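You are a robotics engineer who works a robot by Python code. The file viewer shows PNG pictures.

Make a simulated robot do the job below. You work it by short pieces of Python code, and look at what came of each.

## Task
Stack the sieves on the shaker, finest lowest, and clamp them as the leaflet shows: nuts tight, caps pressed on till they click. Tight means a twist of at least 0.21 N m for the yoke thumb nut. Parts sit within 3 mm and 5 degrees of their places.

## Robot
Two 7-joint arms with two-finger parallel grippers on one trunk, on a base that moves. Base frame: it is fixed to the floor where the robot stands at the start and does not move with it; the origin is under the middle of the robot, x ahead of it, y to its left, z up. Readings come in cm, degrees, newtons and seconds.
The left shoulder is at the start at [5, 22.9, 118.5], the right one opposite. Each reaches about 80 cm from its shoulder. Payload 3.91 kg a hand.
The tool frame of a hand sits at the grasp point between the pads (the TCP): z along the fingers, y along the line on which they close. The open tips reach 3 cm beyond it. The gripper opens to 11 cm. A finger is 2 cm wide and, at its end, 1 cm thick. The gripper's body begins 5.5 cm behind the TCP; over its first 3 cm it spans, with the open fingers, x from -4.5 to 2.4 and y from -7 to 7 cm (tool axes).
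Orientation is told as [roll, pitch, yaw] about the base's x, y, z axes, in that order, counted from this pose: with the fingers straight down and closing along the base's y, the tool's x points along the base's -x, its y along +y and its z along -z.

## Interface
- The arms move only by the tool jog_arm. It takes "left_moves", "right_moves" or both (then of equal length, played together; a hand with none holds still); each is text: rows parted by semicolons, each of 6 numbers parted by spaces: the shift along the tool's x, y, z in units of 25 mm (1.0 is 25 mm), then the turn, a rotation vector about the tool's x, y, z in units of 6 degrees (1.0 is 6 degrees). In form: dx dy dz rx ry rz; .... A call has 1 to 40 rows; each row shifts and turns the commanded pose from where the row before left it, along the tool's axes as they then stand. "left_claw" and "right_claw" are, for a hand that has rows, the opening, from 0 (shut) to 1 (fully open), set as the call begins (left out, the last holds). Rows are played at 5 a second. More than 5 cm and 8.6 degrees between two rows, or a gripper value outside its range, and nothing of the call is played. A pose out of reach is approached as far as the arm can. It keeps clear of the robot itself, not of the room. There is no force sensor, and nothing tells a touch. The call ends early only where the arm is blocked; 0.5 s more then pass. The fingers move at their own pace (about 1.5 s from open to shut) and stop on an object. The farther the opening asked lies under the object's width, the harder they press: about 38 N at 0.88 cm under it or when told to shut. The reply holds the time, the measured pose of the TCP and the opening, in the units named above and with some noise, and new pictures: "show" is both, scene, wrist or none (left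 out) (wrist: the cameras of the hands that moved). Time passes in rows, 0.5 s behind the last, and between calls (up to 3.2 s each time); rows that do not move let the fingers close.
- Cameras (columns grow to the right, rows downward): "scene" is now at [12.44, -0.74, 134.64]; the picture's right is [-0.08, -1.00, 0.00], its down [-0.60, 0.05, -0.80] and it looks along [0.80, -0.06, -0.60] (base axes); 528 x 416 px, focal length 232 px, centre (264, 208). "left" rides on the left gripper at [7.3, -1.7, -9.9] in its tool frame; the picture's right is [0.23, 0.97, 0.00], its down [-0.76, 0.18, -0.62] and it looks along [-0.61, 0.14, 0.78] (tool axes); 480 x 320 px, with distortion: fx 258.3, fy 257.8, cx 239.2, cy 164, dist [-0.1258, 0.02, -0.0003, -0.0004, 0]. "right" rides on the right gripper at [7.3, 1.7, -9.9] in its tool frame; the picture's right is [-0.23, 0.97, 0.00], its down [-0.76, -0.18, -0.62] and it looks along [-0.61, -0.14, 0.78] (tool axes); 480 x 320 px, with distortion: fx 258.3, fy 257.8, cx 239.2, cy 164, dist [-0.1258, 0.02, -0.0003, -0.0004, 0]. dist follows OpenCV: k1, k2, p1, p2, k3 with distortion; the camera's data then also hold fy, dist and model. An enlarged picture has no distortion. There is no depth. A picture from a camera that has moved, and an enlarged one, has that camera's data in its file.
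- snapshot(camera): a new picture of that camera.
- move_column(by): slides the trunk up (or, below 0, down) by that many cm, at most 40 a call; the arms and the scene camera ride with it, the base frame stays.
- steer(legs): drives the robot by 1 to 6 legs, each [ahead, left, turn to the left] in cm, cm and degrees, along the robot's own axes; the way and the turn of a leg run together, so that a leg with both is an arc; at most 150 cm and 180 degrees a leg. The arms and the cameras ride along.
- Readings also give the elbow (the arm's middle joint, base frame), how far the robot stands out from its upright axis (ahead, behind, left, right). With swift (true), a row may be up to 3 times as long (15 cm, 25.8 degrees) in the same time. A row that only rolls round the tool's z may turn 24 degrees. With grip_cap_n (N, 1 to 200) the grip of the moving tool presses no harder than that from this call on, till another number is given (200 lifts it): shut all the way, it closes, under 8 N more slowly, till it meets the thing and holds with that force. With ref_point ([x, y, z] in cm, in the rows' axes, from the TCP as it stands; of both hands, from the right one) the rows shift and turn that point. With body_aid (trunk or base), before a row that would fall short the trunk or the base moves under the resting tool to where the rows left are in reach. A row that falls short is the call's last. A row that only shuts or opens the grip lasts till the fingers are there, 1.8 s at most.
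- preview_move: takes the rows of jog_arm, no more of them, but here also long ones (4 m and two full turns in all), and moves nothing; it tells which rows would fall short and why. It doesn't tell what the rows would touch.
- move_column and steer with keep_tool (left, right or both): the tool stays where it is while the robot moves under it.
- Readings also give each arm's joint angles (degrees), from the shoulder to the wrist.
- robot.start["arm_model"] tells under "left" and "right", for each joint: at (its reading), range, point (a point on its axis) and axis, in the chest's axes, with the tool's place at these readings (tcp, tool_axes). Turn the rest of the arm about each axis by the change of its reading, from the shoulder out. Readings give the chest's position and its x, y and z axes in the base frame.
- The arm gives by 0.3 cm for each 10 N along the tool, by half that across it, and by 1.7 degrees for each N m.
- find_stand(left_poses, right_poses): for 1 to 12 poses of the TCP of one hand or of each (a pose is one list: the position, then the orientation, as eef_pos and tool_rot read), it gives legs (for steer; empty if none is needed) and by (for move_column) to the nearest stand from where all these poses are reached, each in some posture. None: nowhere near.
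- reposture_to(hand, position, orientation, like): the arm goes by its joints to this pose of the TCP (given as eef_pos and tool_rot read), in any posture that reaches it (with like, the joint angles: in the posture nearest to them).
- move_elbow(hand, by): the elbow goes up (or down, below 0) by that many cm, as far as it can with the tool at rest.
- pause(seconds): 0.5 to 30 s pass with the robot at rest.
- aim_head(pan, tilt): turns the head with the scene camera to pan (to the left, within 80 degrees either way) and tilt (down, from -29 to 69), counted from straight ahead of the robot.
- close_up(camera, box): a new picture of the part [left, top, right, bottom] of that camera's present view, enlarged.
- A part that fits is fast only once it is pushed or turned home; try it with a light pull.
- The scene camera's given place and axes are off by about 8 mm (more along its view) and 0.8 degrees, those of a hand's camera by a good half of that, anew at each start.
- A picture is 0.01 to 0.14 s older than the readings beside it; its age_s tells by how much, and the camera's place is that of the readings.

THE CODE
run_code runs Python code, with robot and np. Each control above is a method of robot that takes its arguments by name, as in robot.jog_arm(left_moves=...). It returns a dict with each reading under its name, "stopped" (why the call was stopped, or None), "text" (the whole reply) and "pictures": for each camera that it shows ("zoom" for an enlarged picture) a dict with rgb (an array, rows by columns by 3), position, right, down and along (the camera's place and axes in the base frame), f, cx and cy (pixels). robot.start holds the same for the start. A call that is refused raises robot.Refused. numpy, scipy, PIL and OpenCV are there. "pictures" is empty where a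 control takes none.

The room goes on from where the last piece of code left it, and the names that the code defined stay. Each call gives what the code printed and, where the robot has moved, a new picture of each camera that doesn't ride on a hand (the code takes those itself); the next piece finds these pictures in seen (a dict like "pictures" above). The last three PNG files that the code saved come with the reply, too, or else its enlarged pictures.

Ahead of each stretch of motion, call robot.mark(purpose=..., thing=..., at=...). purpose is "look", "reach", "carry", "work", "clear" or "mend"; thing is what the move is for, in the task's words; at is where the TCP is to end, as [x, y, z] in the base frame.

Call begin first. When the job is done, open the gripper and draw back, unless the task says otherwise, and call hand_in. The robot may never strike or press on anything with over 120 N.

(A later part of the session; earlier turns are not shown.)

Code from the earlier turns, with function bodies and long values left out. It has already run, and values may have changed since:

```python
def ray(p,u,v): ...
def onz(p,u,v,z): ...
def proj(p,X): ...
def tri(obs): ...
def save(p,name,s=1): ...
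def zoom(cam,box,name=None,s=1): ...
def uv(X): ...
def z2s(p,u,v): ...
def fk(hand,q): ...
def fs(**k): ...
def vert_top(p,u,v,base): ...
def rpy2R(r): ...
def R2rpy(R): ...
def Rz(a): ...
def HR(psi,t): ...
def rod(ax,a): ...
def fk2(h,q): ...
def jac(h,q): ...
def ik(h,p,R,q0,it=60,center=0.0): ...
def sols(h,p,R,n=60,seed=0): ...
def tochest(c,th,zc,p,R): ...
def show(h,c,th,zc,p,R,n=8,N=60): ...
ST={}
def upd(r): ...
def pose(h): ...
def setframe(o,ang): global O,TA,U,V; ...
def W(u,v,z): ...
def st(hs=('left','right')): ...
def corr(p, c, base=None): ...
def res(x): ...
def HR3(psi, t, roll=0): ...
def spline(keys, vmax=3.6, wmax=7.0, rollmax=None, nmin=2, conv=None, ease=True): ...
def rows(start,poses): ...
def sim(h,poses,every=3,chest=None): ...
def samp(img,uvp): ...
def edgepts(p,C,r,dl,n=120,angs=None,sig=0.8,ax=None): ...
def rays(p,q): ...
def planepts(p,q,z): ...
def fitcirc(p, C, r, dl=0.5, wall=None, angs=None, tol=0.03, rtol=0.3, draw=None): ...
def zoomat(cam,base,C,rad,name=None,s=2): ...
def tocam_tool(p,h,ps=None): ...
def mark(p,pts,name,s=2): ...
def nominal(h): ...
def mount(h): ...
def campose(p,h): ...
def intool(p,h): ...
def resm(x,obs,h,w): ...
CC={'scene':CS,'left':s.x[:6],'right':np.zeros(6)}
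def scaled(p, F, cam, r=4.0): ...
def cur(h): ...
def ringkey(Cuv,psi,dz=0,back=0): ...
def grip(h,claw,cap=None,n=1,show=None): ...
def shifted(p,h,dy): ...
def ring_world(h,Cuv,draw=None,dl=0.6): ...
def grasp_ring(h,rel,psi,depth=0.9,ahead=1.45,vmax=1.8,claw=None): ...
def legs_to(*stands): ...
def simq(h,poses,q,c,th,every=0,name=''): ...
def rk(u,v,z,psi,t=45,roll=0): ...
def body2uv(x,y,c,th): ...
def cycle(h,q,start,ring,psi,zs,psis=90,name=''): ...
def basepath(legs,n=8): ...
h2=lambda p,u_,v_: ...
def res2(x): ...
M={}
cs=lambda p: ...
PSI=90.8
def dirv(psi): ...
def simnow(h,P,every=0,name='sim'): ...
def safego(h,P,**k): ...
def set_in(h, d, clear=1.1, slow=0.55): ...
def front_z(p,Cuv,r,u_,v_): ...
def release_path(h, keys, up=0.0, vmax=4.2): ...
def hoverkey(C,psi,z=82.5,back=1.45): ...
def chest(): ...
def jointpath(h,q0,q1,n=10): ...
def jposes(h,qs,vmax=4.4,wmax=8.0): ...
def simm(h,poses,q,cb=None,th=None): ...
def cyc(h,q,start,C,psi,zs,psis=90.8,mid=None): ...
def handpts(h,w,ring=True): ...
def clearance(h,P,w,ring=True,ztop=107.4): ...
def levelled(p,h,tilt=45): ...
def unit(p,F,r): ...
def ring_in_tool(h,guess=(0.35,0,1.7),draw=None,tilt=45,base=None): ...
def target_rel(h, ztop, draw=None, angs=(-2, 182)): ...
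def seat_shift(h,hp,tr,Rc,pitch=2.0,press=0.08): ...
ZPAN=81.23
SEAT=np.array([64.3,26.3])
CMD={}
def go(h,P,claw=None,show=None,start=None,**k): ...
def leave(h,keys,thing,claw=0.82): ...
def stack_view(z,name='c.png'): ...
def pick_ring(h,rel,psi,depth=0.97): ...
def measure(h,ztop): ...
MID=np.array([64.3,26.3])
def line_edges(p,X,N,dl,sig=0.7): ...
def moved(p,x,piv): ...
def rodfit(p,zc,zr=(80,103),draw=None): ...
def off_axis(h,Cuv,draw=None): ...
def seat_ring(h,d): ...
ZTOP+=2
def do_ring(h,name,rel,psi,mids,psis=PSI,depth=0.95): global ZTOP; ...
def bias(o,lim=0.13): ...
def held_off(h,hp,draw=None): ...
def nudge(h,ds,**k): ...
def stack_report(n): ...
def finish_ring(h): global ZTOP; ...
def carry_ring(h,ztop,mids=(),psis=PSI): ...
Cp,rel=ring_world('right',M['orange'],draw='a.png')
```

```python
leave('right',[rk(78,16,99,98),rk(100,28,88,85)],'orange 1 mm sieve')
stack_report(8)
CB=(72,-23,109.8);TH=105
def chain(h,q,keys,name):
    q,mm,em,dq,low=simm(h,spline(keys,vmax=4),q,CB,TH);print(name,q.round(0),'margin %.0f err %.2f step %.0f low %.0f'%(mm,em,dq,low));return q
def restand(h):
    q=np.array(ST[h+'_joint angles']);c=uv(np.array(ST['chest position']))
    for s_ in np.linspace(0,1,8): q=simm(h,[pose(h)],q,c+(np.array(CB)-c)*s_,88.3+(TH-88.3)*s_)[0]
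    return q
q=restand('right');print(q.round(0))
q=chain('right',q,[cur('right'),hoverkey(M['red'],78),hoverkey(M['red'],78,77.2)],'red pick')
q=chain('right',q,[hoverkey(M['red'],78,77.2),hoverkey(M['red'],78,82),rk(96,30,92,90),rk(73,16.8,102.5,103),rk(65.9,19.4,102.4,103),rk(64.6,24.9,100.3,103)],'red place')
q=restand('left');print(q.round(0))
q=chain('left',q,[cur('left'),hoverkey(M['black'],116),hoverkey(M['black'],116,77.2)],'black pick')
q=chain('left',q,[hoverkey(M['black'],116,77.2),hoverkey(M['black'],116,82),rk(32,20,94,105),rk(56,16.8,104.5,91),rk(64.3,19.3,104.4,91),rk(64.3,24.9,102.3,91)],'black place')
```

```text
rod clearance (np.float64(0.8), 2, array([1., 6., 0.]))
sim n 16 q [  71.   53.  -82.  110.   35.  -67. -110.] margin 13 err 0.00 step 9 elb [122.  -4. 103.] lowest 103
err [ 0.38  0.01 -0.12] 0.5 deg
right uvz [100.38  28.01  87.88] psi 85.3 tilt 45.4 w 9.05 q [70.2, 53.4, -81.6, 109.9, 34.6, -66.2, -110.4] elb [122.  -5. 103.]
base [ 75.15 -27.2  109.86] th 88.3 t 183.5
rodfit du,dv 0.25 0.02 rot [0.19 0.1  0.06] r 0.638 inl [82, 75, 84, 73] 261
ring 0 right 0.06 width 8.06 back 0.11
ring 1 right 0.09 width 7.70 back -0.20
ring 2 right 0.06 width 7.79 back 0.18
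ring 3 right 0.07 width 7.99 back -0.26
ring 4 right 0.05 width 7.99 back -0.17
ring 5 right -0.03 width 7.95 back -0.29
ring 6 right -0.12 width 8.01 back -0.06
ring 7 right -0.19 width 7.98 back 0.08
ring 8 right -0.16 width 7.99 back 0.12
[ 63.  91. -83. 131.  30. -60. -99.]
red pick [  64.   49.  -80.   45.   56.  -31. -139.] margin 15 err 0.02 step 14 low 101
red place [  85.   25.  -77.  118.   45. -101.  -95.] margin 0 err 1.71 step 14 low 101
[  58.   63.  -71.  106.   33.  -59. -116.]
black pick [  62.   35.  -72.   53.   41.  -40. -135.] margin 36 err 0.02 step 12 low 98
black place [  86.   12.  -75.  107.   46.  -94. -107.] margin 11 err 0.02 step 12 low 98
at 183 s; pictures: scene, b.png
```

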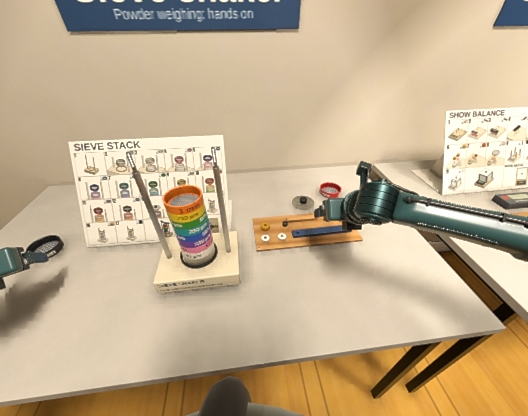

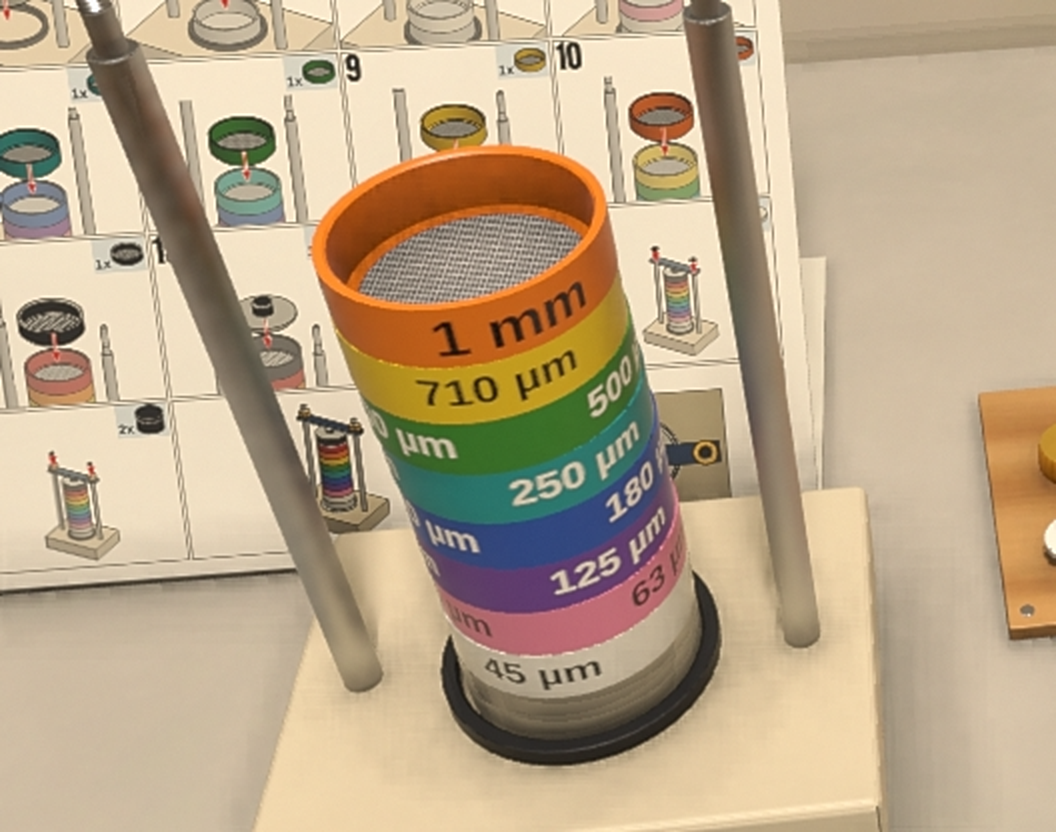

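```python
def redkeys(psis,pm,vm): return [hoverkey(M['red'],78,77.2),hoverkey(M['red'],78,82),rk(98,36,92,80),rk(80,21,101,pm-5),rk(71,vm,102.5,pm),rk(64.3-7.0*np.cos(np.radians(psis)),19.4,102.4,psis),rk(64.3-1.4*np.cos(np.radians(psis)),24.9,100.3,psis)]
for CB,TH in (((72,-23,109.8),105),((74,-23,109.8),101),((76,-22,109.8),98),((78,-23,109.8),100)):
    print(CB,TH);q=restand('right')
    q=chain('right',q,[cur('right'),hoverkey(M['red'],78),hoverkey(M['red'],78,77.2)],' red pick')
    for psis,pm,vm in((100,92,18.5),(104,100,18.5)):
        chain('right',q,redkeys(psis,pm,vm),'  place');print('  ',clearance('right',spline(redkeys(psis,pm,vm)[:-1]),7.8))
```

```text
(72, -23, 109.8) 105
 red pick [  64.   49.  -80.   45.   56.  -31. -139.] margin 15 err 0.02 step 14 low 101
  place [ 92.  25. -85. 117.  49. -99. -88.] margin 1 err 0.02 step 13 low 101
   (np.float64(1.9), 18, array([2.8, 0. , 4.9]))
  place [ 87.  26. -79. 118.  46. -99. -95.] margin 2 err 0.02 step 13 low 101
   (np.float64(1.8), 18, array([2.8, 0. , 4.9]))
(74, -23, 109.8) 101
 red pick [  66.   40.  -80.   40.   54.  -33. -139.] margin 17 err 0.02 step 14 low 100
  place [ 91.  16. -84. 109.  48. -97. -91.] margin 1 err 0.02 step 14 low 101
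   (np.float64(1.9), 18, array([2.8, 0. , 4.9]))
  place [ 88.  17. -80. 111.  46. -97. -96.] margin 5 err 0.02 step 14 low 101
   (np.float64(1.8), 18, array([2.8, 0. , 4.9]))
(76, -22, 109.8) 98
 red pick [  67.   36.  -81.   41.   50.  -35. -135.] margin 17 err 0.02 step 14 low 100
  place [ 92.   9. -85. 105.  48. -96. -90.] margin 2 err 0.02 step 13 low 100
   (np.float64(1.9), 18, array([2.8, 0. , 4.9]))
  place [ 88.  10. -81. 106.  45. -97. -96.] margin 4 err 0.02 step 13 low 100
   (np.float64(1.8), 18, array([2.8, 0. , 4.9]))
(78, -23, 109.8) 100
 red pick [  67.   36.  -81.   41.   48.  -36. -132.] margin 17 err 0.02 step 14 low 100
  place [ 92.   8. -85. 101.  48. -96. -91.] margin 1 err 0.02 step 13 low 100
   (np.float64(1.9), 18, array([2.8, 0. , 4.9]))
  place [ 88.   9. -81. 103.  44. -96. -97.] margin 4 err 0.02 step 13 low 100
   (np.float64(1.8), 18, array([2.8, 0. , 4.9]))
at 183 s; pictures: none, as the robot has not moved
```

```python
robot.mark(purpose='reach',thing='red 2 mm sieve',at=list(W(109.4,53.9,77.2)))
r=upd(robot.steer(legs=legs_to((73.7,-23,102)),keep_tool='both'));st()
r=safego('right',spline([cur('right'),rk(106,43,85,80),hoverkey(M['red'],78)],vmax=4),claw=0.89)
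Cp,rel=ring_world('right',M['red'],draw='a.png')
Hl=robot.snapshot(camera='right')['pictures']['right'];save(Hl,'b.png',2)
```

```text
left uvz [25.99 22.29 84.89] psi 114.1 tilt 45.0 w 9.02 q [58.5, 69.0, -73.4, 107.0, 34.8, -55.8, -114.3] elb [ 21. -18. 103.]
right uvz [100.56  27.83  87.77] psi 84.8 tilt 45.4 w 9.05 q [63.3, 82.5, -80.7, 129.9, 30.6, -65.0, -99.8] elb [124.  -2. 108.]
base [ 73.75 -22.92 109.84] th 101.9 t 186.1
sim n 9 q [  70.   47.  -80.   50.   54.  -40. -138.] margin 16 err 0.01 step 13 elb [112.  12. 102.] lowest 102
err [ 0.02 -0.15  0.17] 0.4 deg
right uvz [109.41  53.7   82.67] psi 78.0 tilt 44.8 w 9.76 q [69.1, 47.0, -77.2, 50.0, 52.6, -40.7, -139.0] elb [112.  11. 102.]
base [ 73.74 -22.93 109.84] th 101.9 t 188.4
ring [109.7   55.61  76.27] rel tcp [ 0.31  1.87 -6.34] n 199 rms 0.024
at 188 s; pictures: scene, a.png, b.png
```

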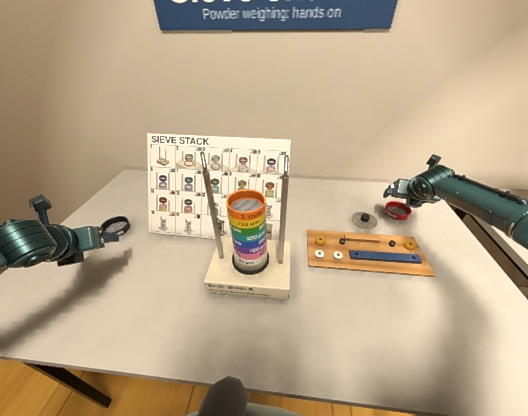

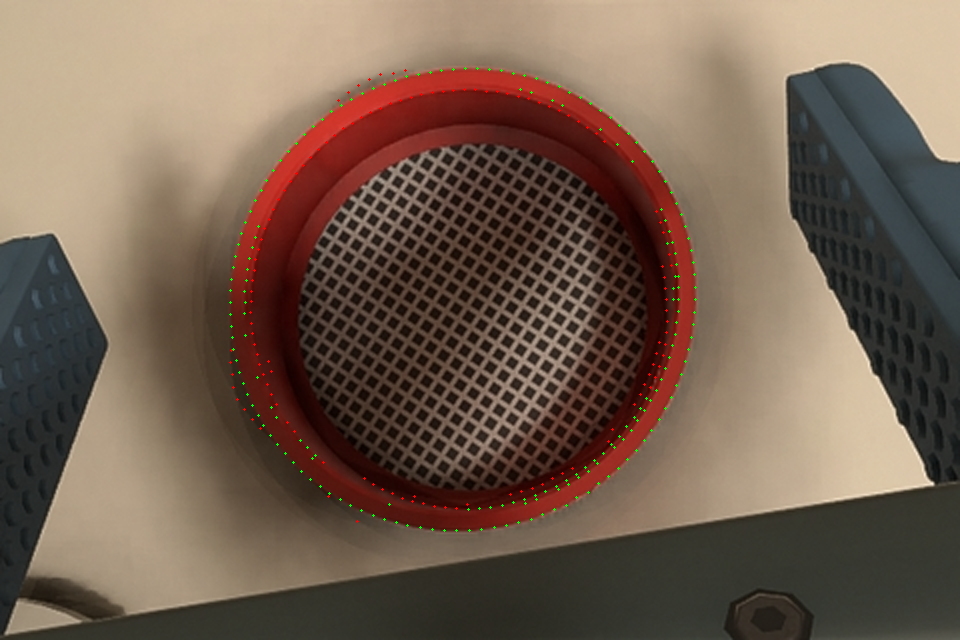

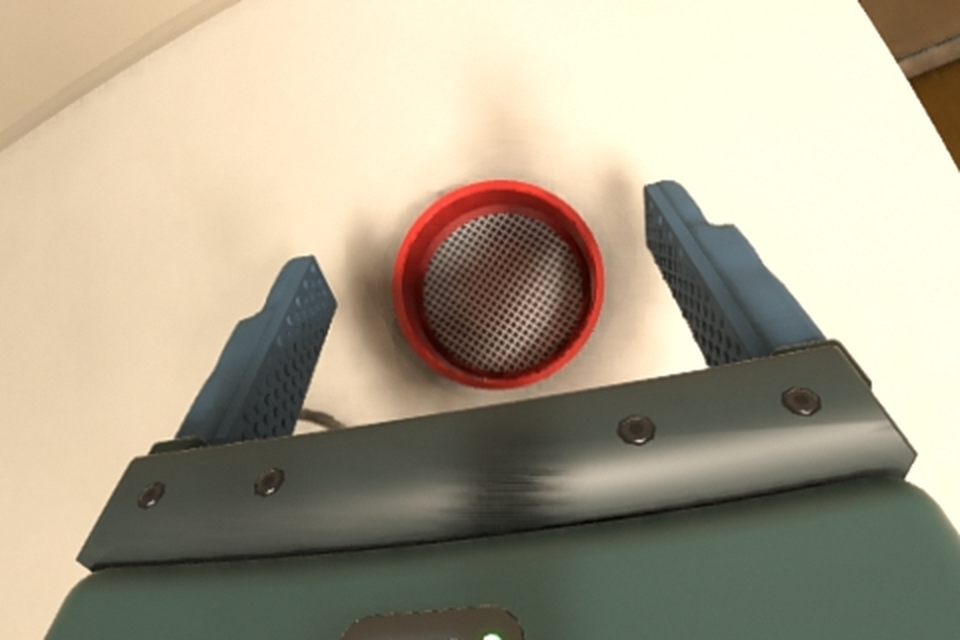

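```python
stack_report(8)
pick_ring('right',rel,78,0.93)
robot.mark(purpose='carry',thing='red 2 mm sieve onto the stack',at=list(W(64.6,24.9,ZTOP+3)))
k=cur('right');p,R=pose('right');k[2]+=0.55
P=[(p+[0,0,0.12],R),(p+[0,0,0.55],R)]+spline([k,[k[0],k[1],k[2]+3]+k[3:]]+redkeys(103,98,18.3)[2:-1],vmax=3.8)
cl=clearance('right',P,7.8);print(cl);assert cl[0]>1.2
r=safego('right',P)
hp=ring_in_tool('right',draw='a.png');tr,Rc=target_rel('right',ZTOP,draw='c.png');d=seat_shift('right',hp,tr,Rc,press=-0.04)
B=robot.snapshot(camera='right')['pictures']['right'];C=uv(campose(B,'right')[0])+tr;o=off_axis('right',C)
```

```text
rodfit du,dv 0.27 0.11 rot [0.12 0.14 0.05] r 0.641 inl [95, 84, 75, 83] 258
ring 0 right 0.07 width 8.09 back 0.10
ring 1 right 0.12 width 7.87 back -0.32
ring 2 right 0.06 width 7.72 back 0.15
ring 3 right -0.11 width 7.63 back -0.26
ring 4 right 0.11 width 8.06 back -0.28
ring 5 right -0.02 width 7.99 back -0.26
ring 6 right -0.13 width 8.01 back -0.01
ring 7 right -0.13 width 8.12 back 0.04
ring 8 right -0.13 width 8.01 back 0.14
err [-0.07  0.2  -0.09] 0.4 deg
right uvz [109.35  54.35  77.17] psi 77.6 tilt 45.2 w 9.76 q [64.9, 40.1, -76.9, 37.5, 53.2, -32.7, -141.2] elb [109.  13. 100.]
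base [ 73.74 -22.93 109.84] th 101.9 t 190.0
held: ahead/left/up [ 1.25 -0.1  -0.96] n 114 rms 0.011
width 7.88 t 190.7
(np.float64(2.0), 19, array([ 2.6, -1.2,  4.7]))
sim n 23 q [  87.   17.  -76.  121.   49. -109.  -90.] margin 0 err 0.02 step 13 elb [ 96.  18. 109.] lowest 100
err [ 0.05  0.04 -0.1 ] 0.2 deg
right uvz [ 65.93  19.44 102.3 ] psi 103.1 tilt 44.8 w 7.88 q [103.2, 18.9, -89.5, 121.4, 59.1, -95.8, -80.5] elb [ 97.  17. 117.]
base [ 73.74 -22.92 109.81] th 101.9 t 195.8
held: ahead/left/up [ 1.26  0.05 -0.93] n 123 rms 0.015
target at given z [64.1  26.26 97.27] r 3.975 by size [64.07 26.31 97.16] n 96 rms 0.011 tcp [ 65.93  19.37 102.33]
shift [-1.53  5.73 -2.19]
rodfit du,dv 0.11 -0.09 rot [-0.23 -0.29  0.03] r 0.635 inl [69, 58, 63, 61] 153
off the rods axis [-0.12 -0.08]
at 196 s; pictures: scene, b.png, a.png, c.png
```

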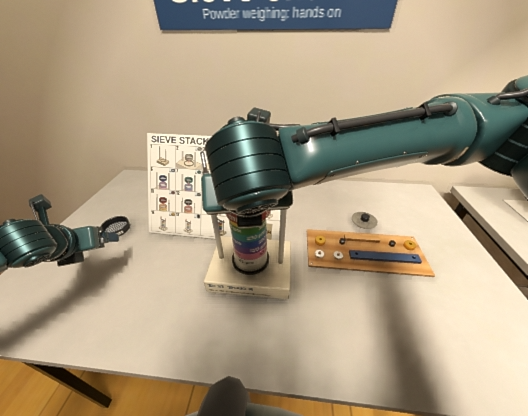

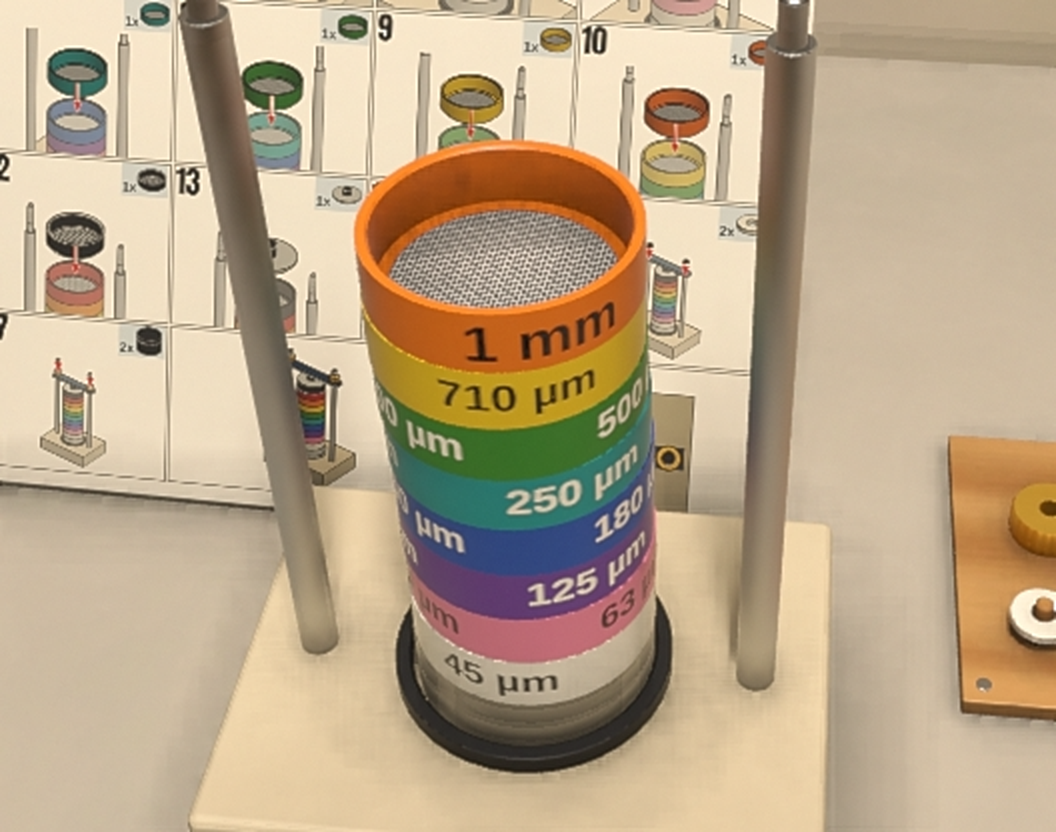

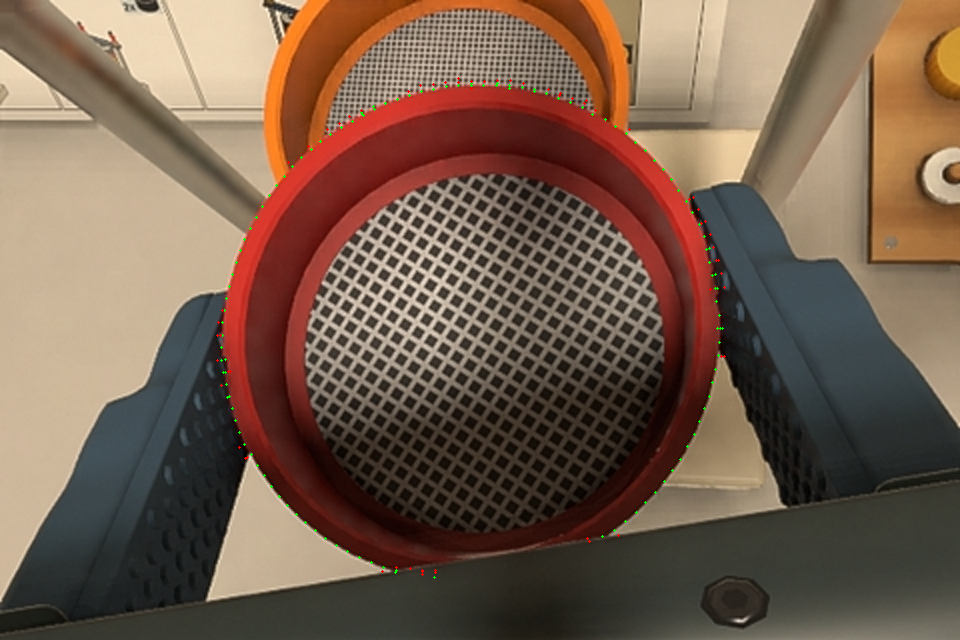

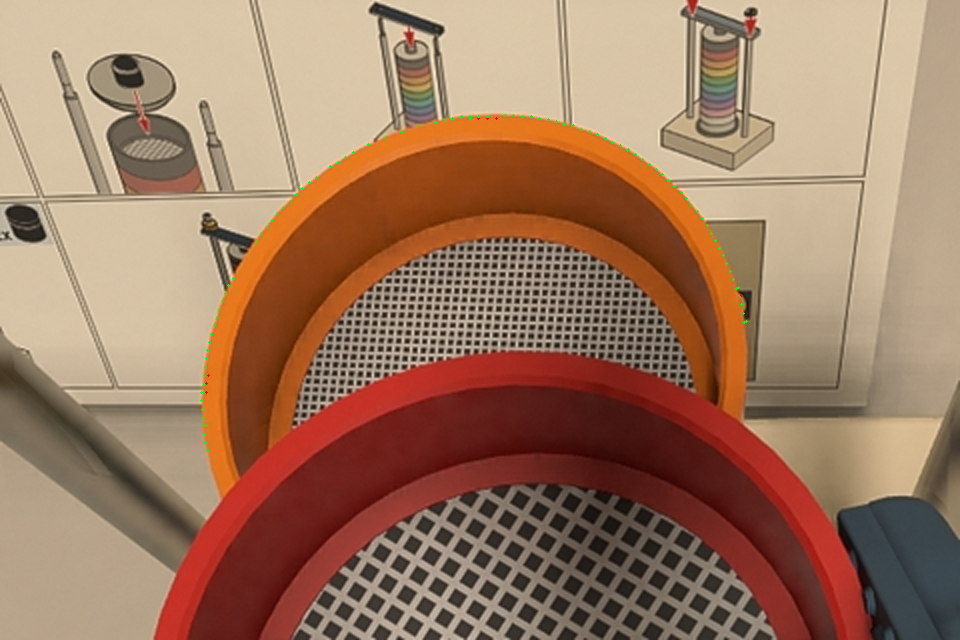

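```python
e,zr,hp2=seat_ring('right',d+bias(o,0.11)+[0,-0.02,0.04])
o=held_off('right',hp2,draw='a.png');stack_report(8)
```

```text
rod clearance (np.float64(0.8), 3, array([1., 6., 0.]))
sim n 9 q [100.  19. -93. 111.  54. -88. -87.] margin 20 err 0.01 step 3 elb [ 97.  17. 115.] lowest 115
err [ 0.01 -0.18  0.2 ] 0.5 deg
right uvz [ 64.5   25.05 100.35] psi 103.4 tilt 45.2 w 7.88 q [99.9, 19.3, -92.7, 111.6, 53.7, -88.1, -87.4] elb [ 97.  17. 115.]
base [ 73.75 -22.94 109.82] th 101.9 t 197.9
held: ahead/left/up [ 1.26  0.05 -0.94] n 128 rms 0.015
rim now at 99.36
rodfit du,dv 0.07 -0.05 rot [-0.33  0.04  0.3 ] r 0.640 inl [75, 55, 47, 50] 110
off the rods axis [ 0.11 -0.15]
rodfit du,dv 0.27 0.10 rot [0.12 0.11 0.03] r 0.642 inl [94, 78, 73, 84] 227
ring 0 right 0.06 width 8.09 back 0.09
ring 1 right 0.06 width 7.82 back -0.31
ring 2 right 0.14 width 7.80 back 0.09
ring 3 right 0.10 width 7.51 back -0.25
ring 4 right 0.06 width 7.98 back -0.30
ring 5 right -0.07 width 7.93 back -0.29
ring 6 right -0.13 width 8.00 back -0.04
ring 7 right -0.12 width 8.08 back -0.01
ring 8 right -0.03 width 7.92 back -0.05
at 198 s; pictures: scene, a.png, b.png
```

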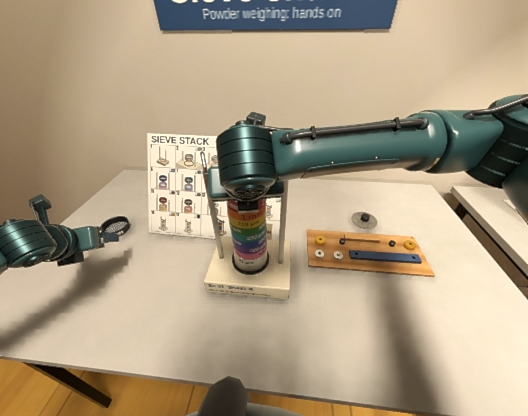

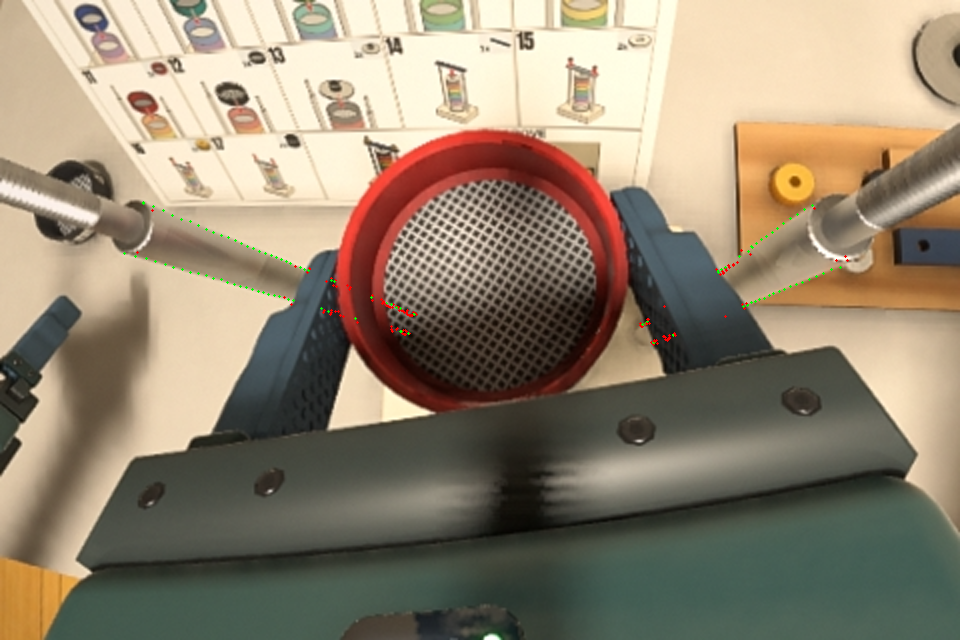

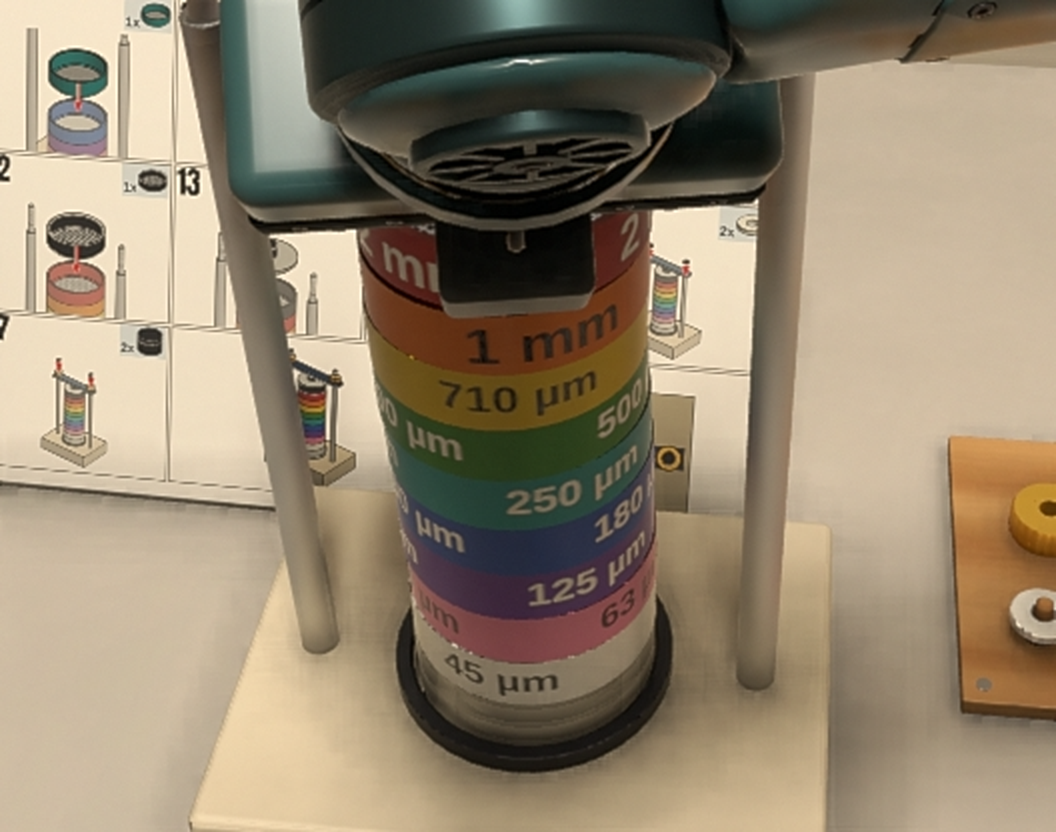

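```python
ZTOP+=2
leave('right',[rk(73,18.5,104,98),rk(84,24,100,90,42),rk(96,42,88,86,32),rk(97.8,49.3,83.5,86,30)],'red 2 mm sieve')
robot.mark(purpose='reach',thing='black 4 mm sieve',at=list(W(19.6,35.7,77.2)))
r=safego('left',spline([cur('left'),hoverkey(M['black'],116)],vmax=4),claw=0.89)
Cp,rel=ring_world('left',M['black'],draw='a.png')
stack_report(9)
Hl=robot.snapshot(camera='right')['pictures']['right'];save(Hl,'c.png',2)
```

```text
rod clearance (np.float64(0.8), 2, array([1., 6., 0.]))
sim n 19 q [  83.   44.  -97.   63.   70.  -53. -137.] margin 8 err 0.01 step 12 elb [110.  14. 107.] lowest 107
err [ 0.3 -0.2  0.3] 0.3 deg
right uvz [98.1 49.1 83.8] psi 86.2 tilt 30.1 w 9.07 q [81.6, 44.8, -94.9, 63.1, 69.2, -53.8, -137.4] elb [110.  13. 106.]
base [ 73.59 -22.96 110.15] th 101.9 t 202.2
sim n 6 q [  66.   45.  -74.   62.   46.  -44. -135.] margin 37 err 0.01 step 11 elb [ 26.  -6. 101.] lowest 101
err [-0.01  0.01 -0.18] 0.2 deg
left uvz [19.67 35.68 82.32] psi 115.8 tilt 45.0 w 9.8 q [65.5, 45.1, -73.2, 61.5, 45.7, -43.9, -135.9] elb [ 26.  -6. 101.]
base [ 73.59 -22.96 110.15] th 101.9 t 203.9
ring [19.06 37.24 76.3 ] rel tcp [-0.62  1.49 -6.13] n 156 rms 0.020
rodfit du,dv 0.27 0.12 rot [0.08 0.13 0.03] r 0.641 inl [96, 76, 74, 85] 253
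ring 0 right 0.07 width 8.04 back 0.12
ring 1 right 0.06 width 7.90 back -0.30
ring 2 right 0.04 width 7.77 back 0.17
ring 3 right -0.07 width 7.77 back -0.23
ring 4 right -0.05 width 8.01 back -0.15
ring 5 right -0.13 width 7.89 back -0.28
ring 6 right -0.26 width 8.04 back -0.10
ring 7 right -0.22 width 8.22 back -0.08
ring 8 right -0.11 width 7.91 back -0.10
ring 9 right -0.16 width 7.66 back 0.05
at 204 s; pictures: scene, a.png, b.png, c.png
```

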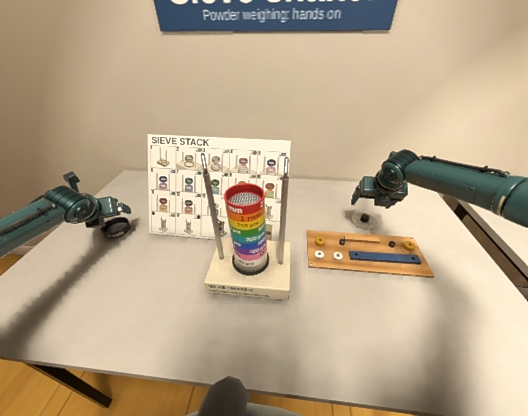

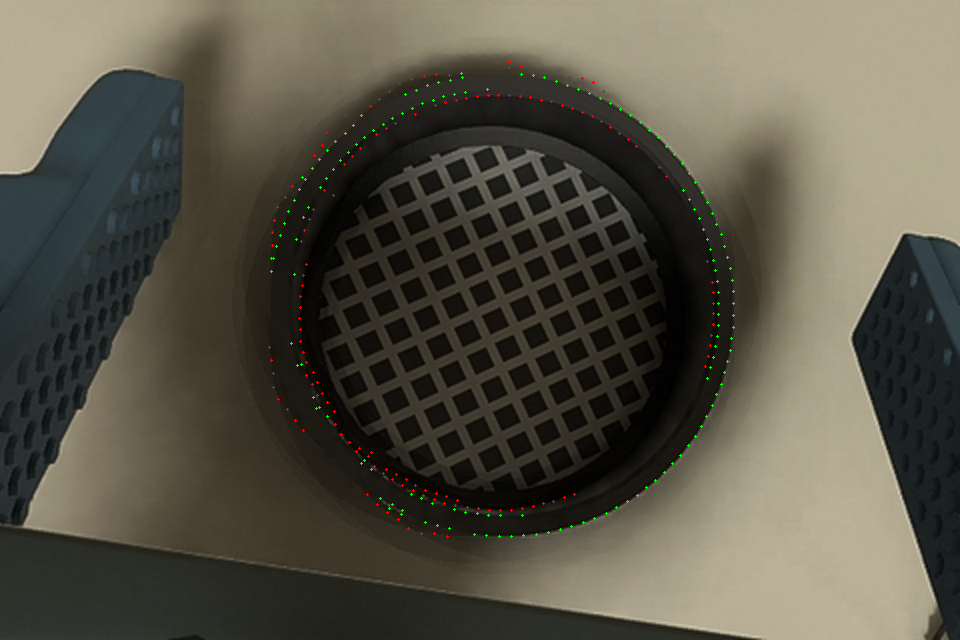

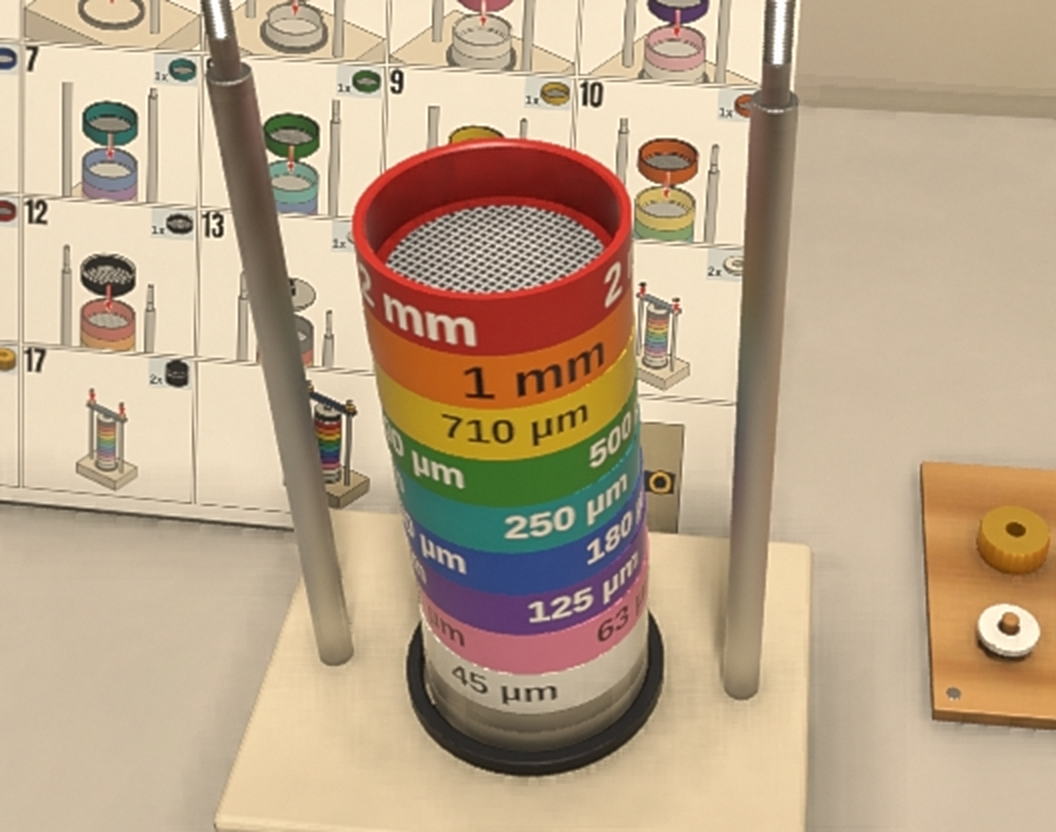

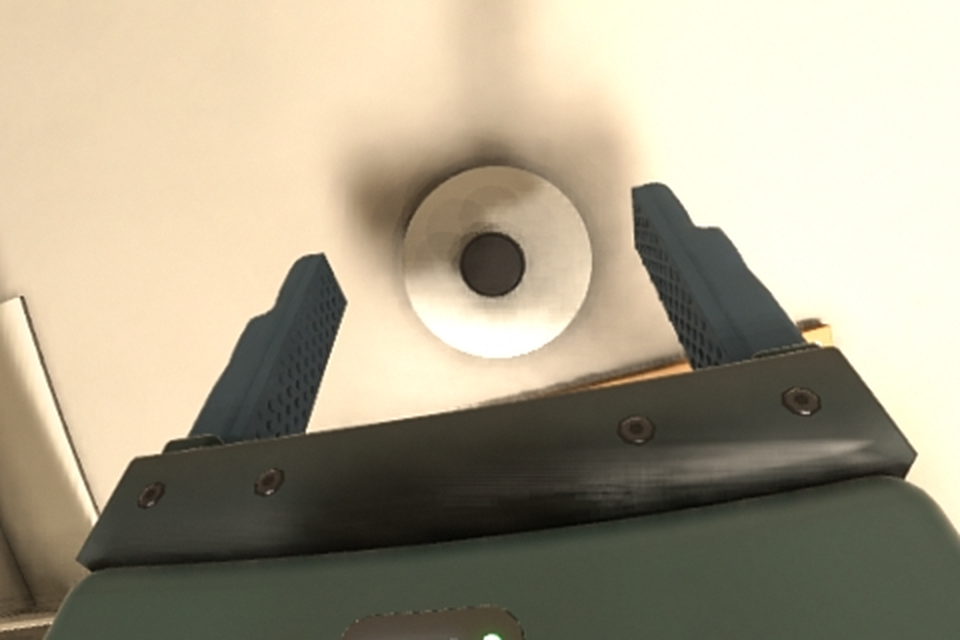

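```python
def mode(v,w=0.025):
    v=np.asarray(v)
    if len(v)==0: return np.nan
    sc=np.exp(-((v[:,None]-v[None])/w)**2).sum(1);c=v[sc.argmax()];return v[abs(v-c)<1.5*w].mean()
def stack_report(n,name='b.png',cam='scene'):
    base=robot.snapshot(camera=cam)['pictures'][cam];bc=corr(base,CC[cam]);q=proj(bc,np.array([W(*MID,78),W(*MID,104)]));c=q.mean(0);hh=max(40,abs(q[0,1]-q[1,1])/2+14)
    p=corr(zoom(cam,[c[0]-hh*1.27,c[1]-hh,c[0]+hh*1.27,c[1]+hh],name,2),CC[cam]);x,piv=rodfit(p,91,zr=(80,103));out=[]
    for grp in([0,1,2,3,4],[5,6,7,8],[9,10]):
        grp=[i for i in grp if i<=n]
        if not grp: continue
        c=proj(bc,W(MID[0],MID[1]-1.5,ZPAN+2*np.mean(grp)-1));pm=moved(corr(zoom(cam,[c[0]-44,c[1]-34.67,c[0]+44,c[1]+34.67]),CC[cam]),x,piv)
        t=W(*MID,0)[:2]-pm['position'][:2];dist=np.linalg.norm(t);t/=dist;N=np.array([-t[1],t[0],0]);az=np.degrees(np.arctan2(t[1],t[0]))-TA
        for i in grp:
            z=ZPAN+2*i;lat=[]
            for sg in(-1,1):
                q=line_edges(pm,W(*MID,0)+sg*4.0/np.sqrt(1-16/dist**2)*N+np.linspace(z-1.7,z-.2,30)[:,None]*[0,0,1.],N,0.42)
                d=rays(pm,q)[:,:2];d/=np.linalg.norm(d,axis=1)[:,None];w=(pm['position']-W(*MID,0))[:2];lat.append(d[:,0]*w[1]-d[:,1]*w[0])
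            # the pair of edges that is 8 cm apart
            pr=[((a_+b_)/2) for a_ in lat[0] for b_ in lat[1] if abs(b_-a_-8.0)<0.07];rt=-mode(pr)
            bk=np.nan
            if i>0:
                q=edgepts(pm,W(*MID,z-2),4.0,0.4,angs=az+180+np.linspace(-25,25,40));X=planepts(pm,q[:,1:3],z-2)[:,:2]-W(*MID,0)[:2]
                la=X@N[:2]+(0 if np.isnan(rt) else rt);bk=mode(X@t+np.sqrt(16-la**2))
            out.append((rt,bk,len(pr)))
    print('right',np.array(out)[:,0],'\nback ',np.array(out)[:,1],'\nn',np.array(out)[:,2].astype(int));return np.array(out)
o_=stack_report(9);o_=stack_report(9)
```

```text
rodfit du,dv 0.27 0.12 rot [0.12 0.13 0.08] r 0.641 inl [88, 79, 71, 76] 258
right [ 0.08  0.11  0.14  0.03 -0.03 -0.18 -0.26 -0.32 -0.37 -0.37] 
back  [  nan  0.14  0.2   0.19  0.13  0.07  0.08  0.02  0.02 -0.02] 
n [ 806 1064  832 1065 1224 1062 1250  840 1025  882]
rodfit du,dv 0.27 0.12 rot [0.14 0.14 0.08] r 0.641 inl [89, 75, 75, 76] 256
right [ 0.08  0.11  0.14  0.03 -0.03 -0.18 -0.26 -0.32 -0.37 -0.37] 
back  [  nan  0.14  0.2   0.19  0.13  0.07  0.07  0.02  0.02 -0.02] 
n [ 796 1119  783 1060 1242 1082 1263  836 1052  872]
at 204 s; pictures: b.png
```

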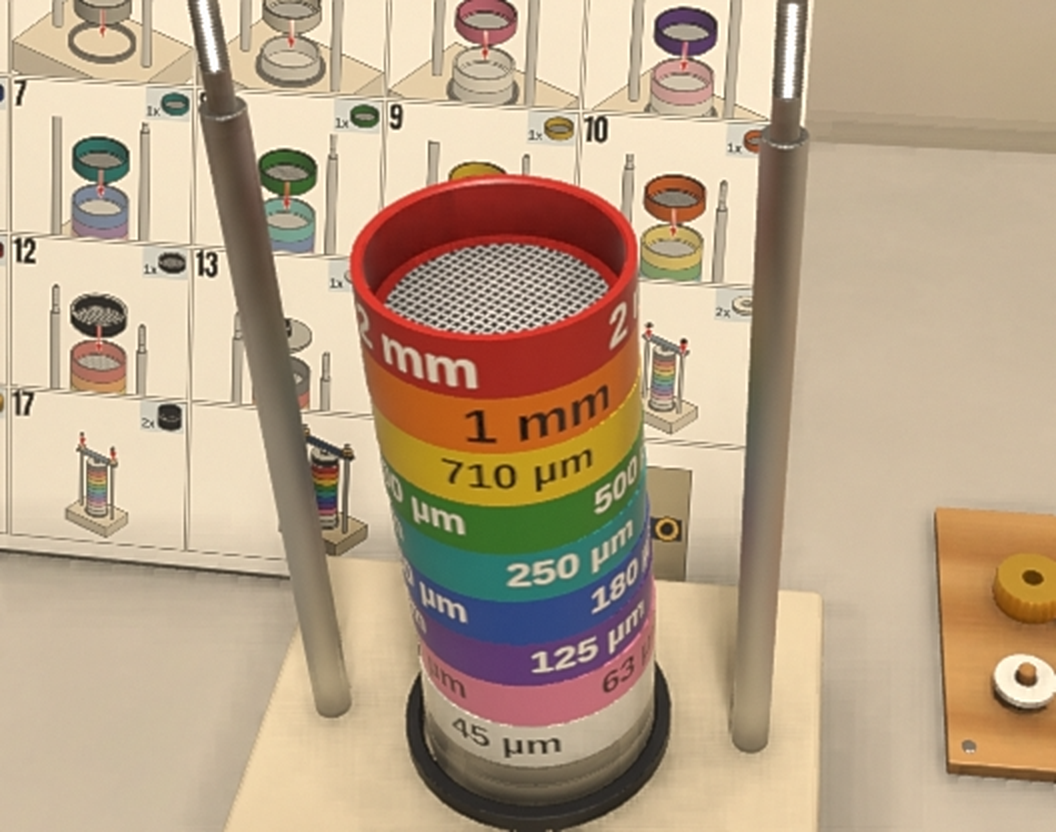

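```python
pick_ring('left',rel,116,0.93)
robot.mark(purpose='carry',thing='black 4 mm sieve onto the stack',at=list(W(64.3,24.9,ZTOP+3)))
o_=stack_report(9)
carry_ring('left',ZTOP,mids=[rk(24,27,87,110),rk(38,18,98,100)],psis=91)
o_=stack_report(9)
hp=ring_in_tool('left',draw='a.png');tr,Rc=target_rel('left',ZTOP,draw='c.png');d=seat_shift('left',hp,tr,Rc,press=-0.04)
B=robot.snapshot(camera='left')['pictures']['left'];C=uv(campose(B,'left')[0])+tr;o=off_axis('left',C)
```

```text
err [ 0.05 -0.12  0.14] 0.3 deg
left uvz [19.74 35.74 77.26] psi 116.3 tilt 45.2 w 9.8 q [61.5, 41.2, -74.0, 54.4, 42.8, -37.6, -134.7] elb [27. -5. 99.]
base [ 73.59 -22.95 110.15] th 101.9 t 205.1
held: ahead/left/up [ 1.47 -0.08 -1.12] n 122 rms 0.012
width 7.76 t 205.9
rodfit du,dv 0.27 0.11 rot [0.14 0.13 0.09] r 0.641 inl [89, 78, 76, 82] 258
right [ 0.08  0.11  0.14  0.04 -0.04 -0.17 -0.26 -0.32 -0.37 -0.37] 
back  [  nan  0.14  0.2   0.19  0.14  0.07  0.08  0.02  0.02 -0.01] 
n [ 822 1065  744  921 1250 1075 1258  766 1148  655]
rod clearance (np.float64(3.2), 18, array([ 2.6, -1.2,  4.7]))
sim n 21 q [  88.   19.  -72.  122.   51. -103.  -99.] margin 9 err 0.02 step 12 elb [ 36.   5. 109.] lowest 99
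err [-0.18 -0.    0.16] 0.3 deg
left uvz [ 64.24  19.28 104.53] psi 90.7 tilt 44.9 w 7.75 q [89.2, 20.1, -72.4, 122.1, 52.5, -101.9, -99.3] elb [ 35.   5. 110.]
base [ 73.73 -23.01 109.72] th 101.9 t 210.6
rodfit du,dv 0.28 0.11 rot [0.27 0.1  0.02] r 0.643 inl [74, 74, 73, 86] 206
right [ 0.08  0.11  0.14  0.04 -0.05 -0.17 -0.26 -0.07 -0.36  0.27] 
back  [  nan  0.15  0.15  0.18  0.12  0.07  0.05  0.03 -0.01 -0.02] 
n [ 613 1232  652  465  946  986 1197  931 1061  396]
held: ahead/left/up [ 1.29  0.19 -0.5 ] n 69 rms 0.021
target at given z [63.91 26.34 99.27] r 3.983 by size [63.91 26.37 99.19] n 114 rms 0.012 tcp [ 64.3   19.45 104.61]
shift [-0.18  5.64 -2.87]
rodfit du,dv 0.09 -0.31 rot [0.13 0.34 0.05] r 0.632 inl [60, 57, 74, 65] 119
off the rods axis [-0.3  -0.23]
at 211 s; pictures: scene, b.png, a.png, c.png
```

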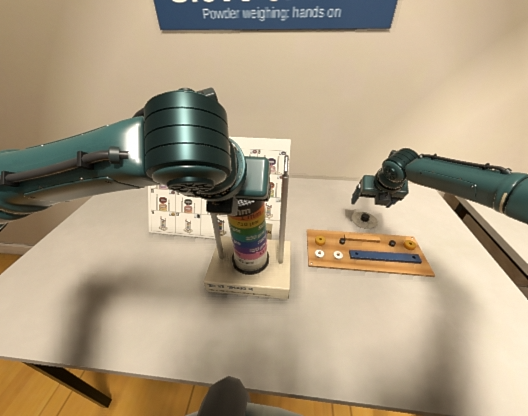

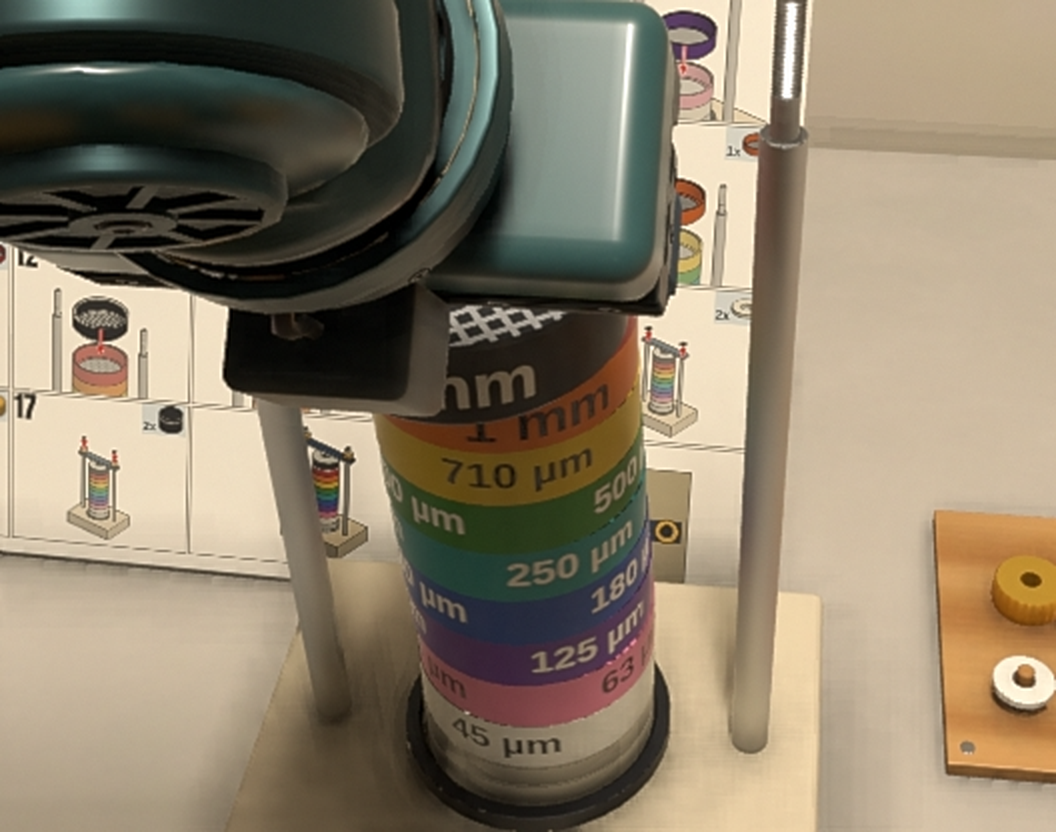

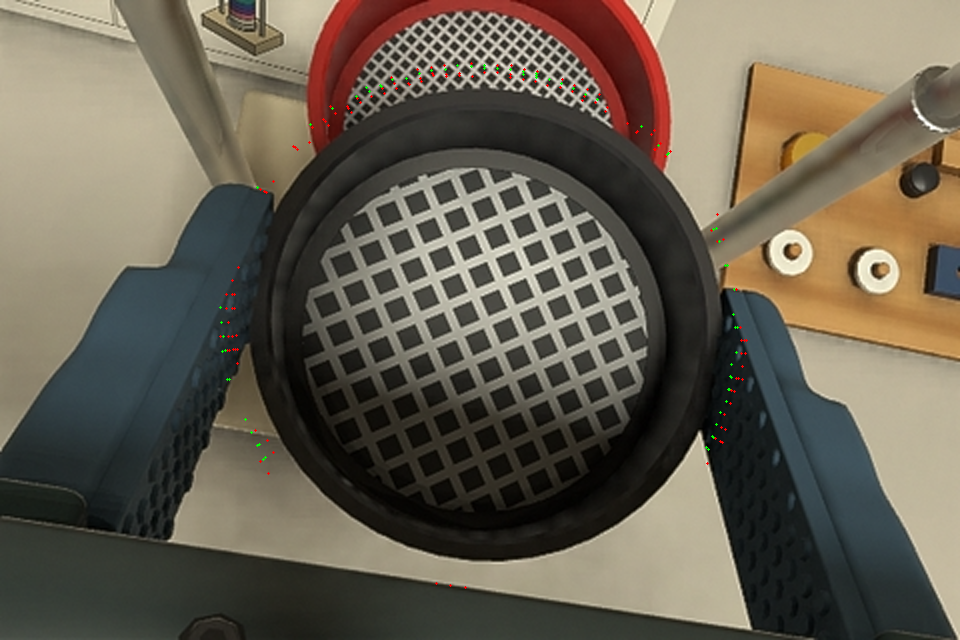

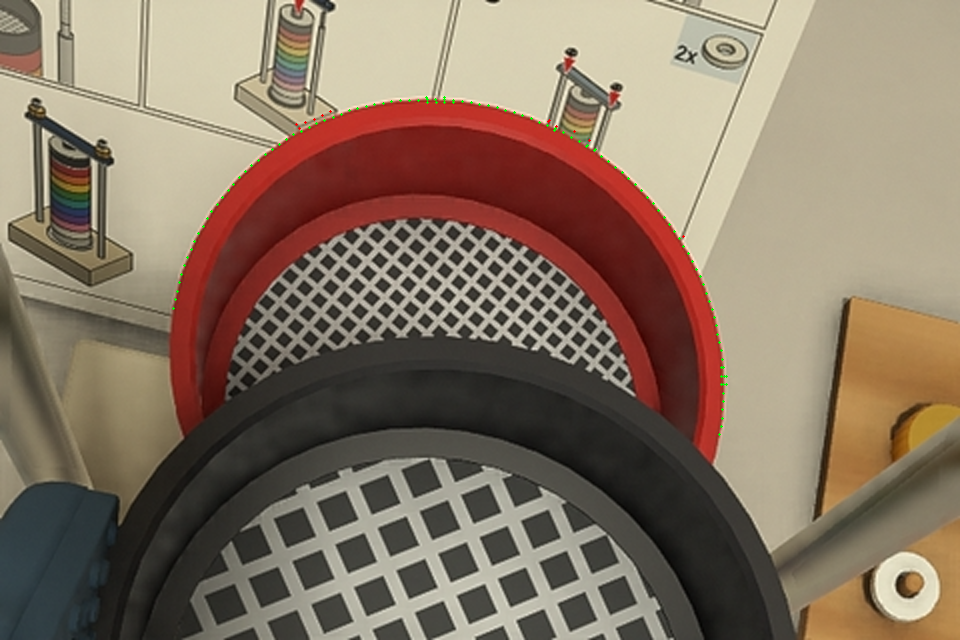

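```python
hp=ring_in_tool('left',guess=HR(0,45).T@[1.47,0,-1.7],draw='a.png');d=seat_shift('left',hp,tr,Rc,press=0.0)
assert abs(hp[1])<0.08 and -2.0<hp[2]<-1.2
def seat_ring(h,d,hp):
    P=set_in(h,d);cl=clearance(h,P,8.0);print('rod clearance',cl);assert cl[0]>0.3
    r=safego(h,P,show='wrist');p,R=pose(h);b_=r['pictures'][h];zc=uv(campose(b_,h)[0])[2]
    hp2=ring_in_tool(h,guess=HR(0,45).T@hp,base=b_);zr=(zc+uv(p)[2])/2+hp2[2];print('rim now at %.2f'%zr);return zr,hp2
zr,hp2=seat_ring('left',d+[0.05,0.03,0],hp)
o=held_off('left',hp2,draw='c.png');o_=stack_report(10)
```

```text
held: ahead/left/up [ 1.49 -0.01 -1.58] n 128 rms 0.016
shift [-0.38  5.43 -1.84]
rod clearance (np.float64(1.2), 8, array([ 1. , -5.5,  0. ]))
sim n 9 q [  87.   20.  -75.  112.   49.  -94. -106.] margin 14 err 0.01 step 3 elb [ 36.   5. 109.] lowest 109
err [ 0.06  0.05 -0.03] 0.1 deg
left uvz [ 63.96  24.79 102.66] psi 90.6 tilt 44.9 w 7.75 q [87.3, 19.8, -75.1, 112.2, 48.5, -93.8, -105.8] elb [ 36.   5. 109.]
base [ 73.73 -23.   109.73] th 101.9 t 212.6
held: ahead/left/up [ 1.49 -0.02 -1.58] n 124 rms 0.014
rim now at 101.18
rodfit du,dv 0.02 -0.11 rot [ 0.21  0.02 -0.01] r 0.635 inl [47, 48, 47, 51] 81
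off the rods axis [-0.39 -0.16]
rodfit du,dv 0.27 0.11 rot [-0.    0.14  0.04] r 0.642 inl [90, 77, 74, 87] 229
right [ 0.07  0.09  0.14  0.06 -0.07 -0.18 -0.26 -0.32 -0.37 -0.36  0.37] 
back  [  nan  0.12  0.18  0.18  0.13  0.07  0.06  0.01 -0.   -0.    0.07] 
n [ 622  932  655  817 1365  834 1196  838  657  892  297]
at 213 s; pictures: scene, a.png, c.png, b.png
```

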